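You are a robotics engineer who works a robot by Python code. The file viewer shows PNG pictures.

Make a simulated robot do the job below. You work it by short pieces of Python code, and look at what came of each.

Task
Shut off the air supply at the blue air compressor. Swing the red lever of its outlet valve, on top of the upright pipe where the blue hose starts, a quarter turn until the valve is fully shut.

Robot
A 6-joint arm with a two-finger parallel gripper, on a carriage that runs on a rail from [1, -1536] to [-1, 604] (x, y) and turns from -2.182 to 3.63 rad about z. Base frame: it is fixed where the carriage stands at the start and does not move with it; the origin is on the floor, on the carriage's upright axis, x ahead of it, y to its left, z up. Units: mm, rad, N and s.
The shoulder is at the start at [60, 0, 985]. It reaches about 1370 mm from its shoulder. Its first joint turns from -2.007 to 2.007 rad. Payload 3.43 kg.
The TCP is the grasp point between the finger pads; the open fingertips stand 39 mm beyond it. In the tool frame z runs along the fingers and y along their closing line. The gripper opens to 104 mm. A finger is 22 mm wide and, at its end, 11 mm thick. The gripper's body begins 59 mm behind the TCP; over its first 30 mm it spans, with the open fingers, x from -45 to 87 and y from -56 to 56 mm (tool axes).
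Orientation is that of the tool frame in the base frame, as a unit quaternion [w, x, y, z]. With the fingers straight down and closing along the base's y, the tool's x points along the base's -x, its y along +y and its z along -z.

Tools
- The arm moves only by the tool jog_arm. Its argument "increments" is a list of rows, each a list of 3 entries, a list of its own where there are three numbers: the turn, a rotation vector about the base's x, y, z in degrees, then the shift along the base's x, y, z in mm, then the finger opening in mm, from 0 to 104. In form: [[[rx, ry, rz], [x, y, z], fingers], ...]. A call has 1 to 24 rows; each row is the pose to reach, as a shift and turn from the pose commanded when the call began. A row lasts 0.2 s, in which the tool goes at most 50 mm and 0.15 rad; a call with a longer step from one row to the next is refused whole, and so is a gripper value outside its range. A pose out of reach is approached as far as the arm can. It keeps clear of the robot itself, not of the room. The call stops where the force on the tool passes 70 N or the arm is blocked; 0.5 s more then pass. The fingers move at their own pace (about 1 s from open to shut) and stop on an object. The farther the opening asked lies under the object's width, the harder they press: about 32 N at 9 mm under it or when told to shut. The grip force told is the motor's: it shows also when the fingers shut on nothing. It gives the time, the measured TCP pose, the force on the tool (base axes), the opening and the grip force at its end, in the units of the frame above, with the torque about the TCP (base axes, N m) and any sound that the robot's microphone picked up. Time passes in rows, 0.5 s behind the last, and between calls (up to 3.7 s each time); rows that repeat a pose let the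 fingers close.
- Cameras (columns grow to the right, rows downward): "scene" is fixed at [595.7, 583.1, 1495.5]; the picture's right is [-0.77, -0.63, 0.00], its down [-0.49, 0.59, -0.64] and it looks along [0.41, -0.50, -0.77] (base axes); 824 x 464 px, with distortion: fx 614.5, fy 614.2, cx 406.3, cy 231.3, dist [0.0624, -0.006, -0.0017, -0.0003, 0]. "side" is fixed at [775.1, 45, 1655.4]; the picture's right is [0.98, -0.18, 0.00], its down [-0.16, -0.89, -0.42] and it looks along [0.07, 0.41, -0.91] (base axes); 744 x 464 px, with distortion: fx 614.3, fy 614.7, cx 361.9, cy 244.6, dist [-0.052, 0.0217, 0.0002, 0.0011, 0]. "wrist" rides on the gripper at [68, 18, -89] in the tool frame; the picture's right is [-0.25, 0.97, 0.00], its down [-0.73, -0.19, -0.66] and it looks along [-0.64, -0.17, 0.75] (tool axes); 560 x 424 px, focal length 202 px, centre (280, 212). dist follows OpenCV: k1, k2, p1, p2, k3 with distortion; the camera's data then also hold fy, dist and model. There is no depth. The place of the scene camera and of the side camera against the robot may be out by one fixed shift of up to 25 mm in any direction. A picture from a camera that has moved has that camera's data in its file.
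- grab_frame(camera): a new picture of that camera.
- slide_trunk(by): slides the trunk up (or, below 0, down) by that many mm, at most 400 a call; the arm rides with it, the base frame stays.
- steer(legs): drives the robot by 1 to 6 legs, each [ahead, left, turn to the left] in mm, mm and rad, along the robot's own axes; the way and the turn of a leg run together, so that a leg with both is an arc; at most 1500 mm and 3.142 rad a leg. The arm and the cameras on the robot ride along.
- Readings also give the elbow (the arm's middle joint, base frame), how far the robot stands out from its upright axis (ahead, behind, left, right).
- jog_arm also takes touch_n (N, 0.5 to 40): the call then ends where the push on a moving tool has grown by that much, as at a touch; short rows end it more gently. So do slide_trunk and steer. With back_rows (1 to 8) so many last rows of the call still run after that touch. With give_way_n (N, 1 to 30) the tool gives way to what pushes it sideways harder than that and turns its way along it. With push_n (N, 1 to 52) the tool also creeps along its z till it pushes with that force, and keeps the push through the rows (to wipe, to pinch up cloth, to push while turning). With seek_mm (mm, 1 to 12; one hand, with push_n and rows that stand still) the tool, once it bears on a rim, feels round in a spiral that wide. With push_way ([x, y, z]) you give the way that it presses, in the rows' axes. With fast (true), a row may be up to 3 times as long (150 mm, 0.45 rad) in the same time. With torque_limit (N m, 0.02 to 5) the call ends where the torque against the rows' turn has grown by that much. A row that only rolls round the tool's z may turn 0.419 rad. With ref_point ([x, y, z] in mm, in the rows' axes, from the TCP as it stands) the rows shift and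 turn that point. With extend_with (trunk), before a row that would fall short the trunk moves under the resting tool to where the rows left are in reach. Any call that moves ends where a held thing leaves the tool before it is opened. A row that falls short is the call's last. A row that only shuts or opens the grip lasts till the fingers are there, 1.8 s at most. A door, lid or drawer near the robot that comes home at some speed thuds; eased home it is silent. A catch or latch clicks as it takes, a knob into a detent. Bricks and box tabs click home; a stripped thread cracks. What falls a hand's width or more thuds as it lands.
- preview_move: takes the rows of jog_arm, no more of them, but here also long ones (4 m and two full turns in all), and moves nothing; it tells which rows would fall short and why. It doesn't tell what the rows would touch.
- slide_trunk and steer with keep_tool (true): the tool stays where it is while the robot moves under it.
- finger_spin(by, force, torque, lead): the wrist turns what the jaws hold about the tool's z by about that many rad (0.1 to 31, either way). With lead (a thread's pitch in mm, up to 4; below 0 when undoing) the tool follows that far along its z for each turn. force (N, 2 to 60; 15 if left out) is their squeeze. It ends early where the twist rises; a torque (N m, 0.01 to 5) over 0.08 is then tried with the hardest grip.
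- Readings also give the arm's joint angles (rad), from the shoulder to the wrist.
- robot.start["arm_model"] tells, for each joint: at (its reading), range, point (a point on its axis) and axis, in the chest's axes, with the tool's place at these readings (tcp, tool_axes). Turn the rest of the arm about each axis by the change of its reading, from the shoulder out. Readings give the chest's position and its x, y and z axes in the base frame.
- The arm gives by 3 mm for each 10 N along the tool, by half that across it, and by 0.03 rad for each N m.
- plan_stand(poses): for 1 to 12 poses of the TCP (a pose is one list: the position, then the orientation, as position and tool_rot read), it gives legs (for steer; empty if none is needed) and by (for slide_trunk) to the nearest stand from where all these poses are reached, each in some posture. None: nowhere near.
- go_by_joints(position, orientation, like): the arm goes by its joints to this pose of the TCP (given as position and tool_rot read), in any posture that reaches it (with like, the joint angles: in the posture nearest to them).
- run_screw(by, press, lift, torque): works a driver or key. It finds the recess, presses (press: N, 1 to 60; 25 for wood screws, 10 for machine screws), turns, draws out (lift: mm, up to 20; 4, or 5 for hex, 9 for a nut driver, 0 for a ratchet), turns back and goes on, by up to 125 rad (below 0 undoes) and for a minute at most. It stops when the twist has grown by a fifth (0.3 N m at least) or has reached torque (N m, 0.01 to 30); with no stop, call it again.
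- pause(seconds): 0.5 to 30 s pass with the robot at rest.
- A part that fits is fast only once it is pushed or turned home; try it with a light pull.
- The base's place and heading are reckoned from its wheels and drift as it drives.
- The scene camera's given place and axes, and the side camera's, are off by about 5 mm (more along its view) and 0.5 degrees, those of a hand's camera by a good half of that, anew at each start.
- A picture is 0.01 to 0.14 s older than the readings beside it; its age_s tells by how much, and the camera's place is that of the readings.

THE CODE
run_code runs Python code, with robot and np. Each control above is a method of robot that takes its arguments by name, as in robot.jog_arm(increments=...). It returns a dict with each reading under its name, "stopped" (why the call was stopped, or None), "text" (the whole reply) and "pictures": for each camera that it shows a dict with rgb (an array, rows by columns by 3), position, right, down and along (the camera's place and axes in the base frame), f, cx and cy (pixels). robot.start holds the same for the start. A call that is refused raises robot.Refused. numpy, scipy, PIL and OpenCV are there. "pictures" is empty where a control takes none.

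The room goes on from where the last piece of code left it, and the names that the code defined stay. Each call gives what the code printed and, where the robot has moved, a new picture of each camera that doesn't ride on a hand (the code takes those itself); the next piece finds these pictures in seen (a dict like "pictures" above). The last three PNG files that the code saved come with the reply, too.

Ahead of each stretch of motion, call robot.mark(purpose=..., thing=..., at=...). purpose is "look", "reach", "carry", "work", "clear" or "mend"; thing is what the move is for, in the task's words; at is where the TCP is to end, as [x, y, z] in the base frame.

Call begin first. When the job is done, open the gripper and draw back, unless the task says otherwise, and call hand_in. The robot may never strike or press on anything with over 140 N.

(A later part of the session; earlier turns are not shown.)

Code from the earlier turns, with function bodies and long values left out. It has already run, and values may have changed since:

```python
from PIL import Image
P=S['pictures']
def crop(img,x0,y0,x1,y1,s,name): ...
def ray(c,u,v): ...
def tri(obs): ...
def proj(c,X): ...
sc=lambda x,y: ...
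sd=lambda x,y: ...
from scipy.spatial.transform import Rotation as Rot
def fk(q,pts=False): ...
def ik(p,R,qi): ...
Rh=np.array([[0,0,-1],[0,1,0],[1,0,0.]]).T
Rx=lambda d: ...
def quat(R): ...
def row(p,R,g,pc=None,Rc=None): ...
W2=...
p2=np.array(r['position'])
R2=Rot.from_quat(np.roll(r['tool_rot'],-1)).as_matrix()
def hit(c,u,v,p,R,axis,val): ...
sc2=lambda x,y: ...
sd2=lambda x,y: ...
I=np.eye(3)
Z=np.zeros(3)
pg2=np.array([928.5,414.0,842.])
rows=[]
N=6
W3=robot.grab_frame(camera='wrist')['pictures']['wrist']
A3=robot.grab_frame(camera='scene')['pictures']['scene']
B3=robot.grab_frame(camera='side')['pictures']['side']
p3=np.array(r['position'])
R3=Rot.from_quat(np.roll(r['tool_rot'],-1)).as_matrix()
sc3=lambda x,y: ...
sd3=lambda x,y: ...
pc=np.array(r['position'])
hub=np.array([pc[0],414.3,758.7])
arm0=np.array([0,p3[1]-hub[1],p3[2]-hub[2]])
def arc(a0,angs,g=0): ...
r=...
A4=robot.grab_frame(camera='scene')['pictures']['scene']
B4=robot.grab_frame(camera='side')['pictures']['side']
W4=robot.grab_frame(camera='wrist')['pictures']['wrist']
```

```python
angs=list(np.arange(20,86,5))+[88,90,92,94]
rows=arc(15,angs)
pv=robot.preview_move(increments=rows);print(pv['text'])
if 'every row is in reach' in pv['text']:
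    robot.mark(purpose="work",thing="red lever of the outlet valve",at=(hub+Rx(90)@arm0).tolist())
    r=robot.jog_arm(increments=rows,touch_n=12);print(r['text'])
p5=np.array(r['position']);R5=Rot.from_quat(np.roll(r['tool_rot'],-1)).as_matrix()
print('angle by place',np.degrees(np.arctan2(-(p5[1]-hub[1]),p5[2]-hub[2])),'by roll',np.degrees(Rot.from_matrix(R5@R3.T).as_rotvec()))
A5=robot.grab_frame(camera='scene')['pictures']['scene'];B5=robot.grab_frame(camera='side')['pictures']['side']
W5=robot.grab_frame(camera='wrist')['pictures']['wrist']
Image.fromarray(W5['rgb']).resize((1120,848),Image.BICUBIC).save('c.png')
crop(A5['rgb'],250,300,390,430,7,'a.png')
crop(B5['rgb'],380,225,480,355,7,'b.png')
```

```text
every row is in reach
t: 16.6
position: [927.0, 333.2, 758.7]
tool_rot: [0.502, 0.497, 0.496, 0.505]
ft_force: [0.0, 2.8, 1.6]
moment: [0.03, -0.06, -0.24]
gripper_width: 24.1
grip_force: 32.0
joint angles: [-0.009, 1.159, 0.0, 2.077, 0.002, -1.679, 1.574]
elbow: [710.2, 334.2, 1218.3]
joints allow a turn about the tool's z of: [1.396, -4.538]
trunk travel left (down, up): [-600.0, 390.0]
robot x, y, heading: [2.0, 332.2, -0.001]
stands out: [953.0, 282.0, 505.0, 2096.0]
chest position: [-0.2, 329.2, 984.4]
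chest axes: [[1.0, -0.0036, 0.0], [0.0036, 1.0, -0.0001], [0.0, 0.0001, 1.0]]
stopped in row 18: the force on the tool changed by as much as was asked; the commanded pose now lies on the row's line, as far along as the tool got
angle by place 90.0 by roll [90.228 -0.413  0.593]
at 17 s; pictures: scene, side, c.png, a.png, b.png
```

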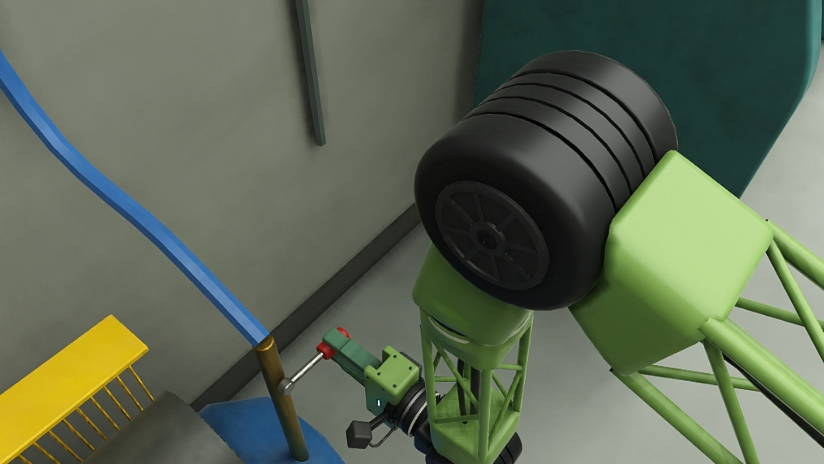

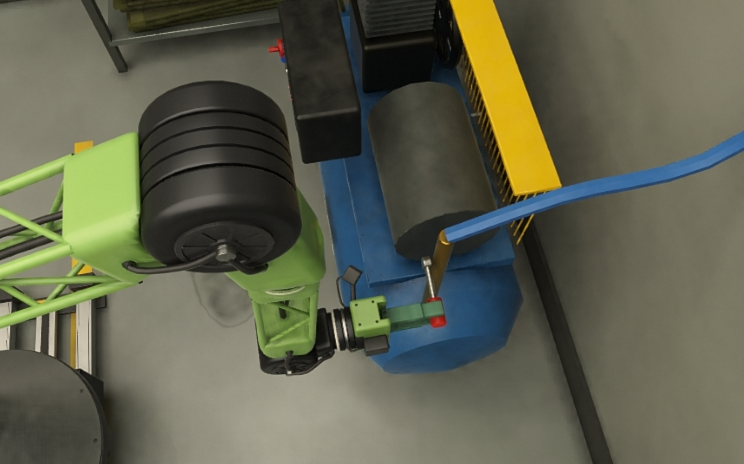

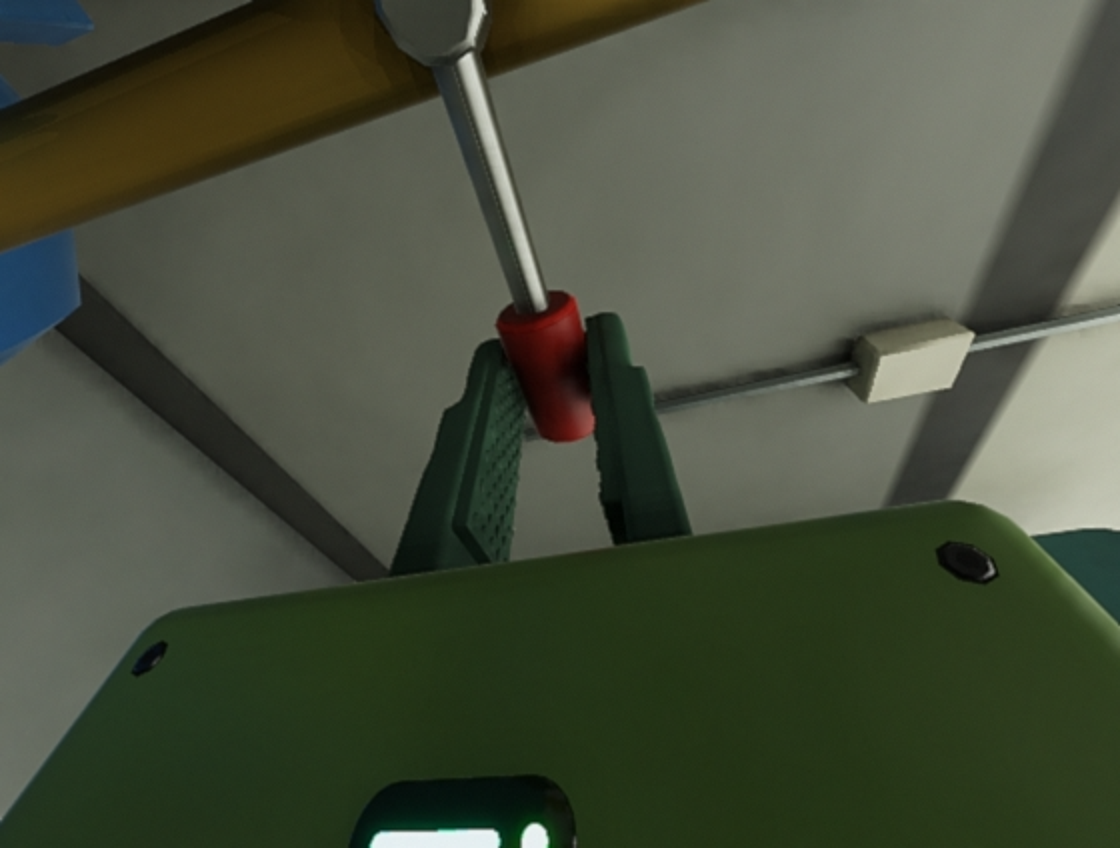

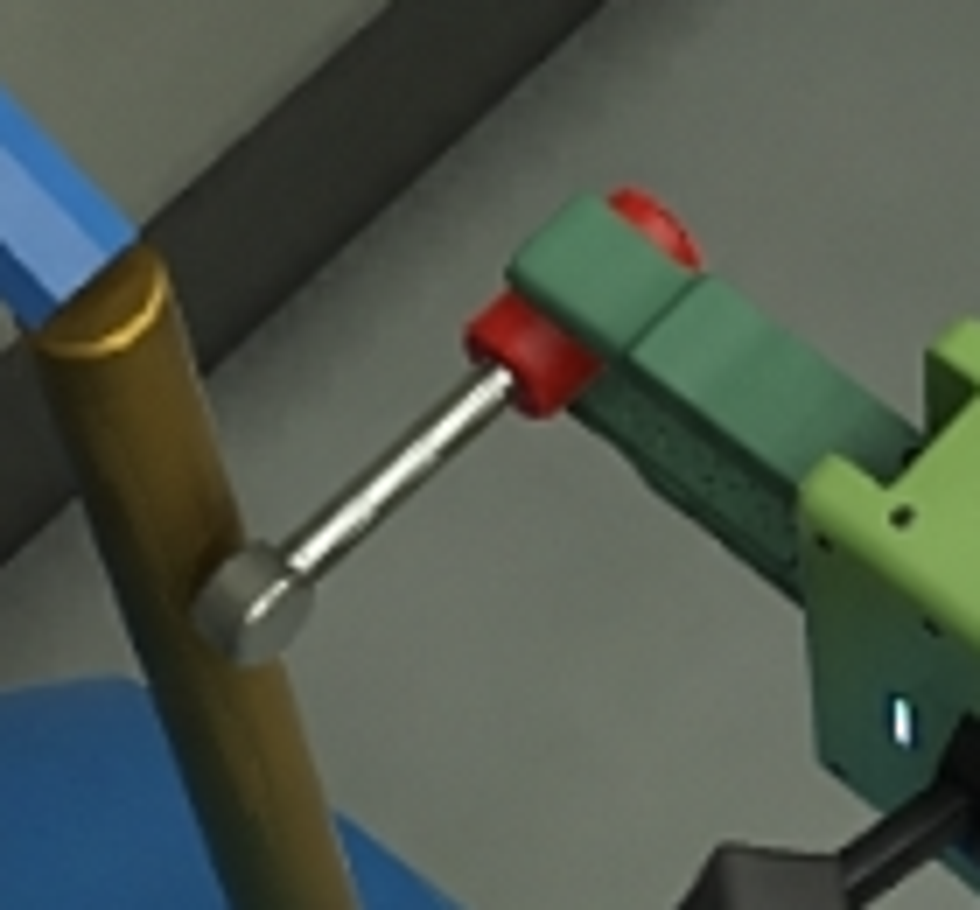

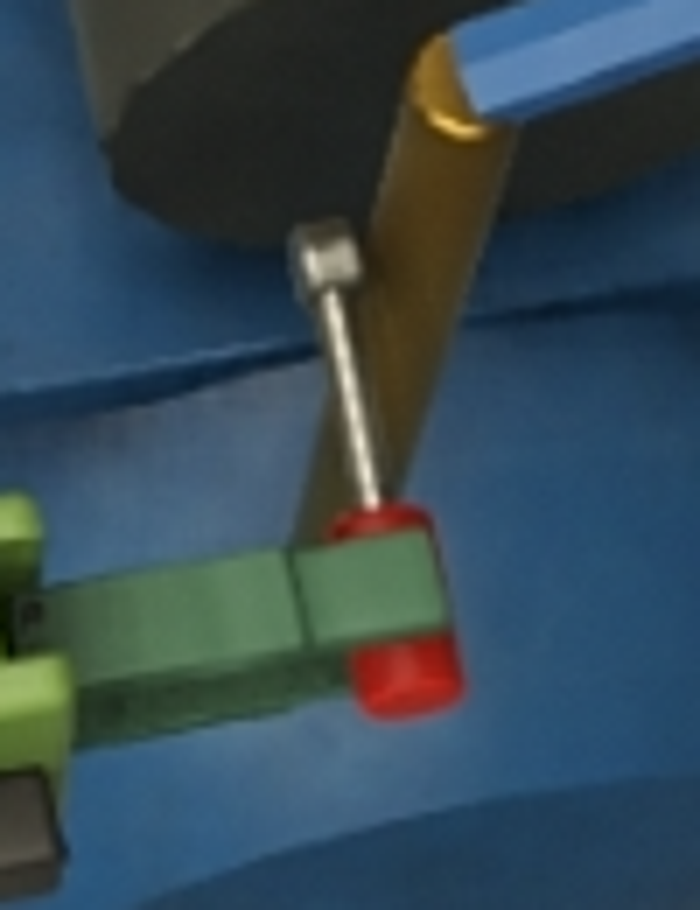

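```python
robot.mark(purpose="clear",thing="red lever of the outlet valve",at=(p5+[-110,0,0]).tolist())
rows=[[[0,0,0],[0,0,0],45],[[0,0,0],[-3,0,0],65],[[0,0,0],[-18,0,0],85],[[0,0,0],[-45,0,0],104],[[0,0,0],[-75,0,0],104],[[0,0,0],[-98,0,0],104],[[0,0,0],[-110,0,0],104]]
pv=robot.preview_move(increments=rows);print(pv['text'])
if 'every row is in reach' in pv['text']:
    r=robot.jog_arm(increments=rows);print(r['text'])
A6=robot.grab_frame(camera='scene')['pictures']['scene'];B6=robot.grab_frame(camera='side')['pictures']['side']
W6=robot.grab_frame(camera='wrist')['pictures']['wrist']
Image.fromarray(W6['rgb']).resize((1120,848),Image.BICUBIC).save('c.png')
crop(A6['rgb'],250,300,390,430,7,'a.png')
crop(B6['rgb'],380,225,480,355,7,'b.png')
def red(c,box):
    x0,y0,x1,y1=box;im=c['rgb'][y0:y1,x0:x1].astype(int)
    m=(im[...,0]>1.9*im[...,1])&(im[...,0]>60)&(im[...,0]>1.9*im[...,2]);v,u=np.nonzero(m)
    return c,u.mean()+x0,v.mean()+y0
Xa=tri([red(P['scene'],(250,300,390,430)),red(P['side'],(380,215,480,355))])
Xb=tri([red(A6,(250,300,390,430)),red(B6,(380,215,480,355))])
H=np.array([938.5,404.3,756.5]);print(Xa,Xb)
for X in(Xa[0],Xb[0]): print(np.degrees(np.arctan2(-(X-H)[1],(X-H)[2])),np.linalg.norm(X-H))
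```

```text
every row is in reach
t: 19.1
position: [816.5, 332.8, 760.6]
tool_rot: [0.502, 0.497, 0.497, 0.504]
ft_force: [0.2, -0.1, 0.2]
moment: [0.0, -0.02, 0.0]
gripper_width: 103.9
grip_force: 0.0
joint angles: [-0.01, 1.178, 0.0, 2.311, 0.005, -1.93, 1.574]
elbow: [714.2, 333.5, 1207.7]
joints allow a turn about the tool's z of: [1.396, -4.538]
trunk travel left (down, up): [-600.0, 390.0]
robot x, y, heading: [2.0, 332.2, -0.001]
stands out: [857.0, 282.0, 505.0, 2096.0]
chest position: [-0.2, 329.1, 984.5]
chest axes: [[1.0, -0.0034, -0.0001], [0.0034, 1.0, 0.0], [0.0001, 0.0, 1.0]]
(array([939.636, 404.346, 841.468]), [0.3, 0.3]) (array([938.63 , 320.963, 757.59 ]), [0.6, 0.6])
-0.030881452452577198 84.97606172003587
89.25089581721352 83.34414521010088
at 19 s; pictures: scene, side, c.png, a.png, b.png
```

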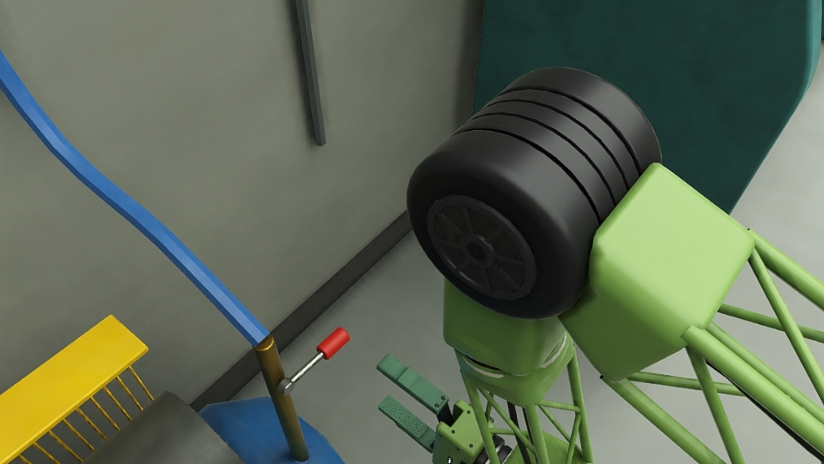

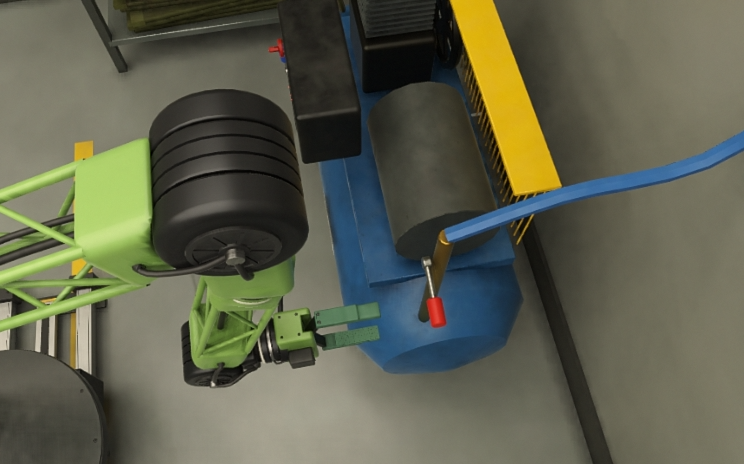

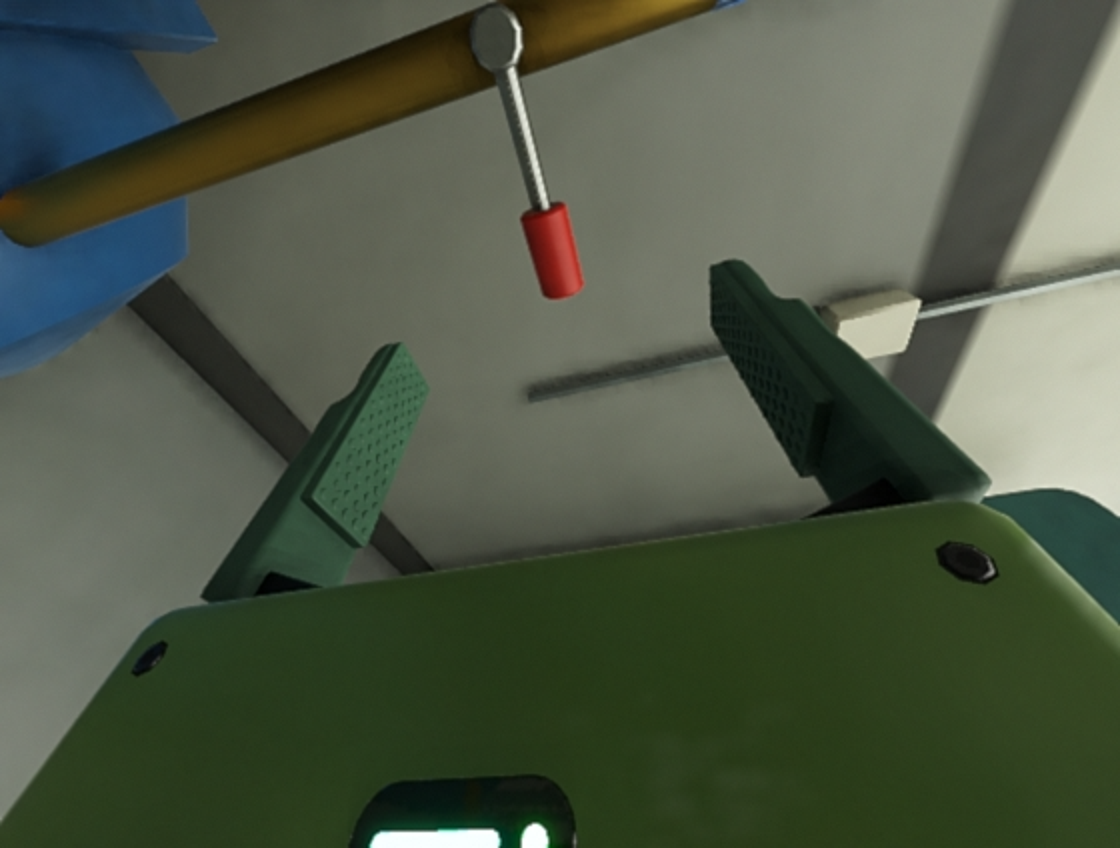

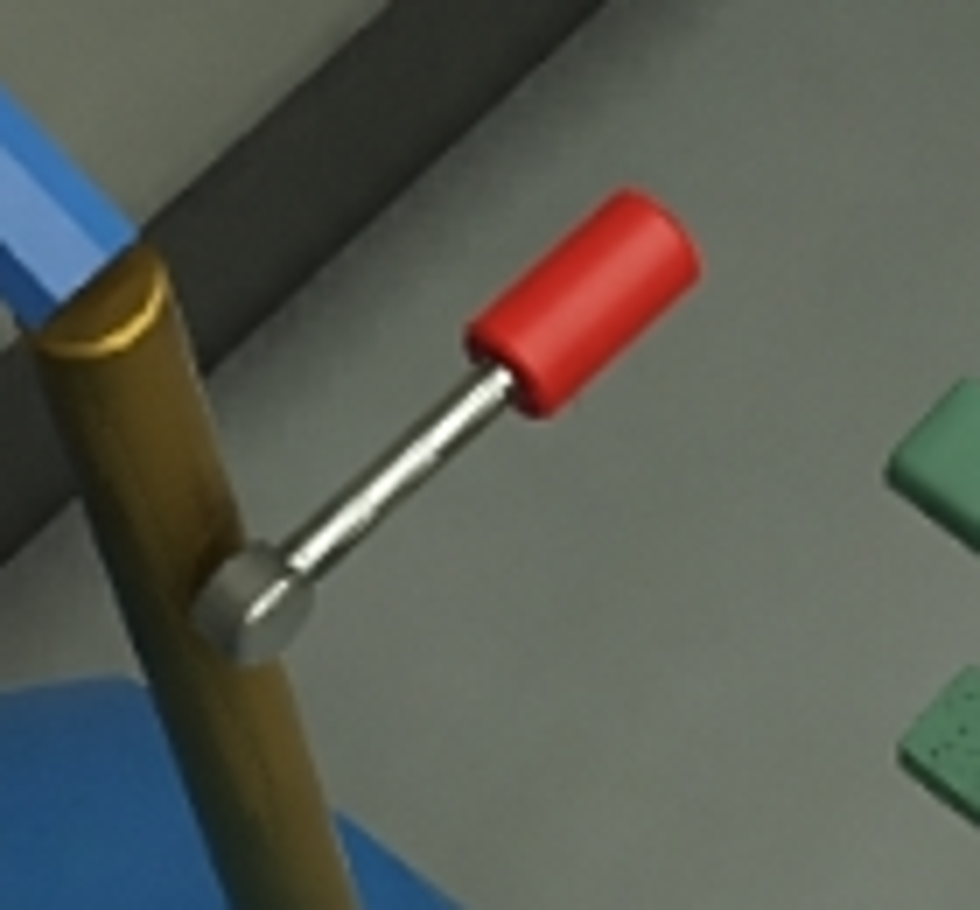

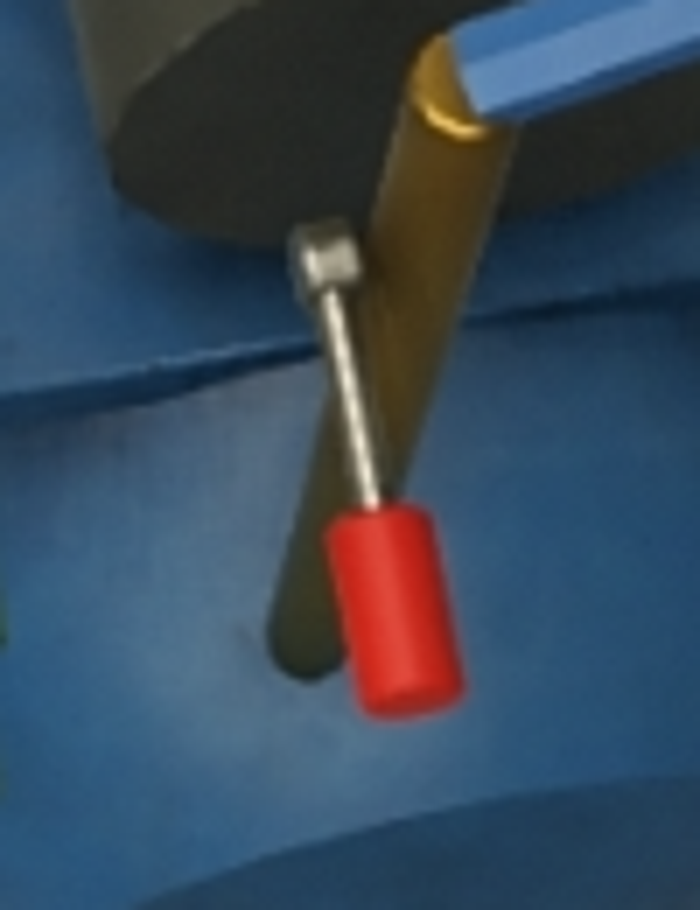

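Request:
hand_in()

```text
Handed in.
```

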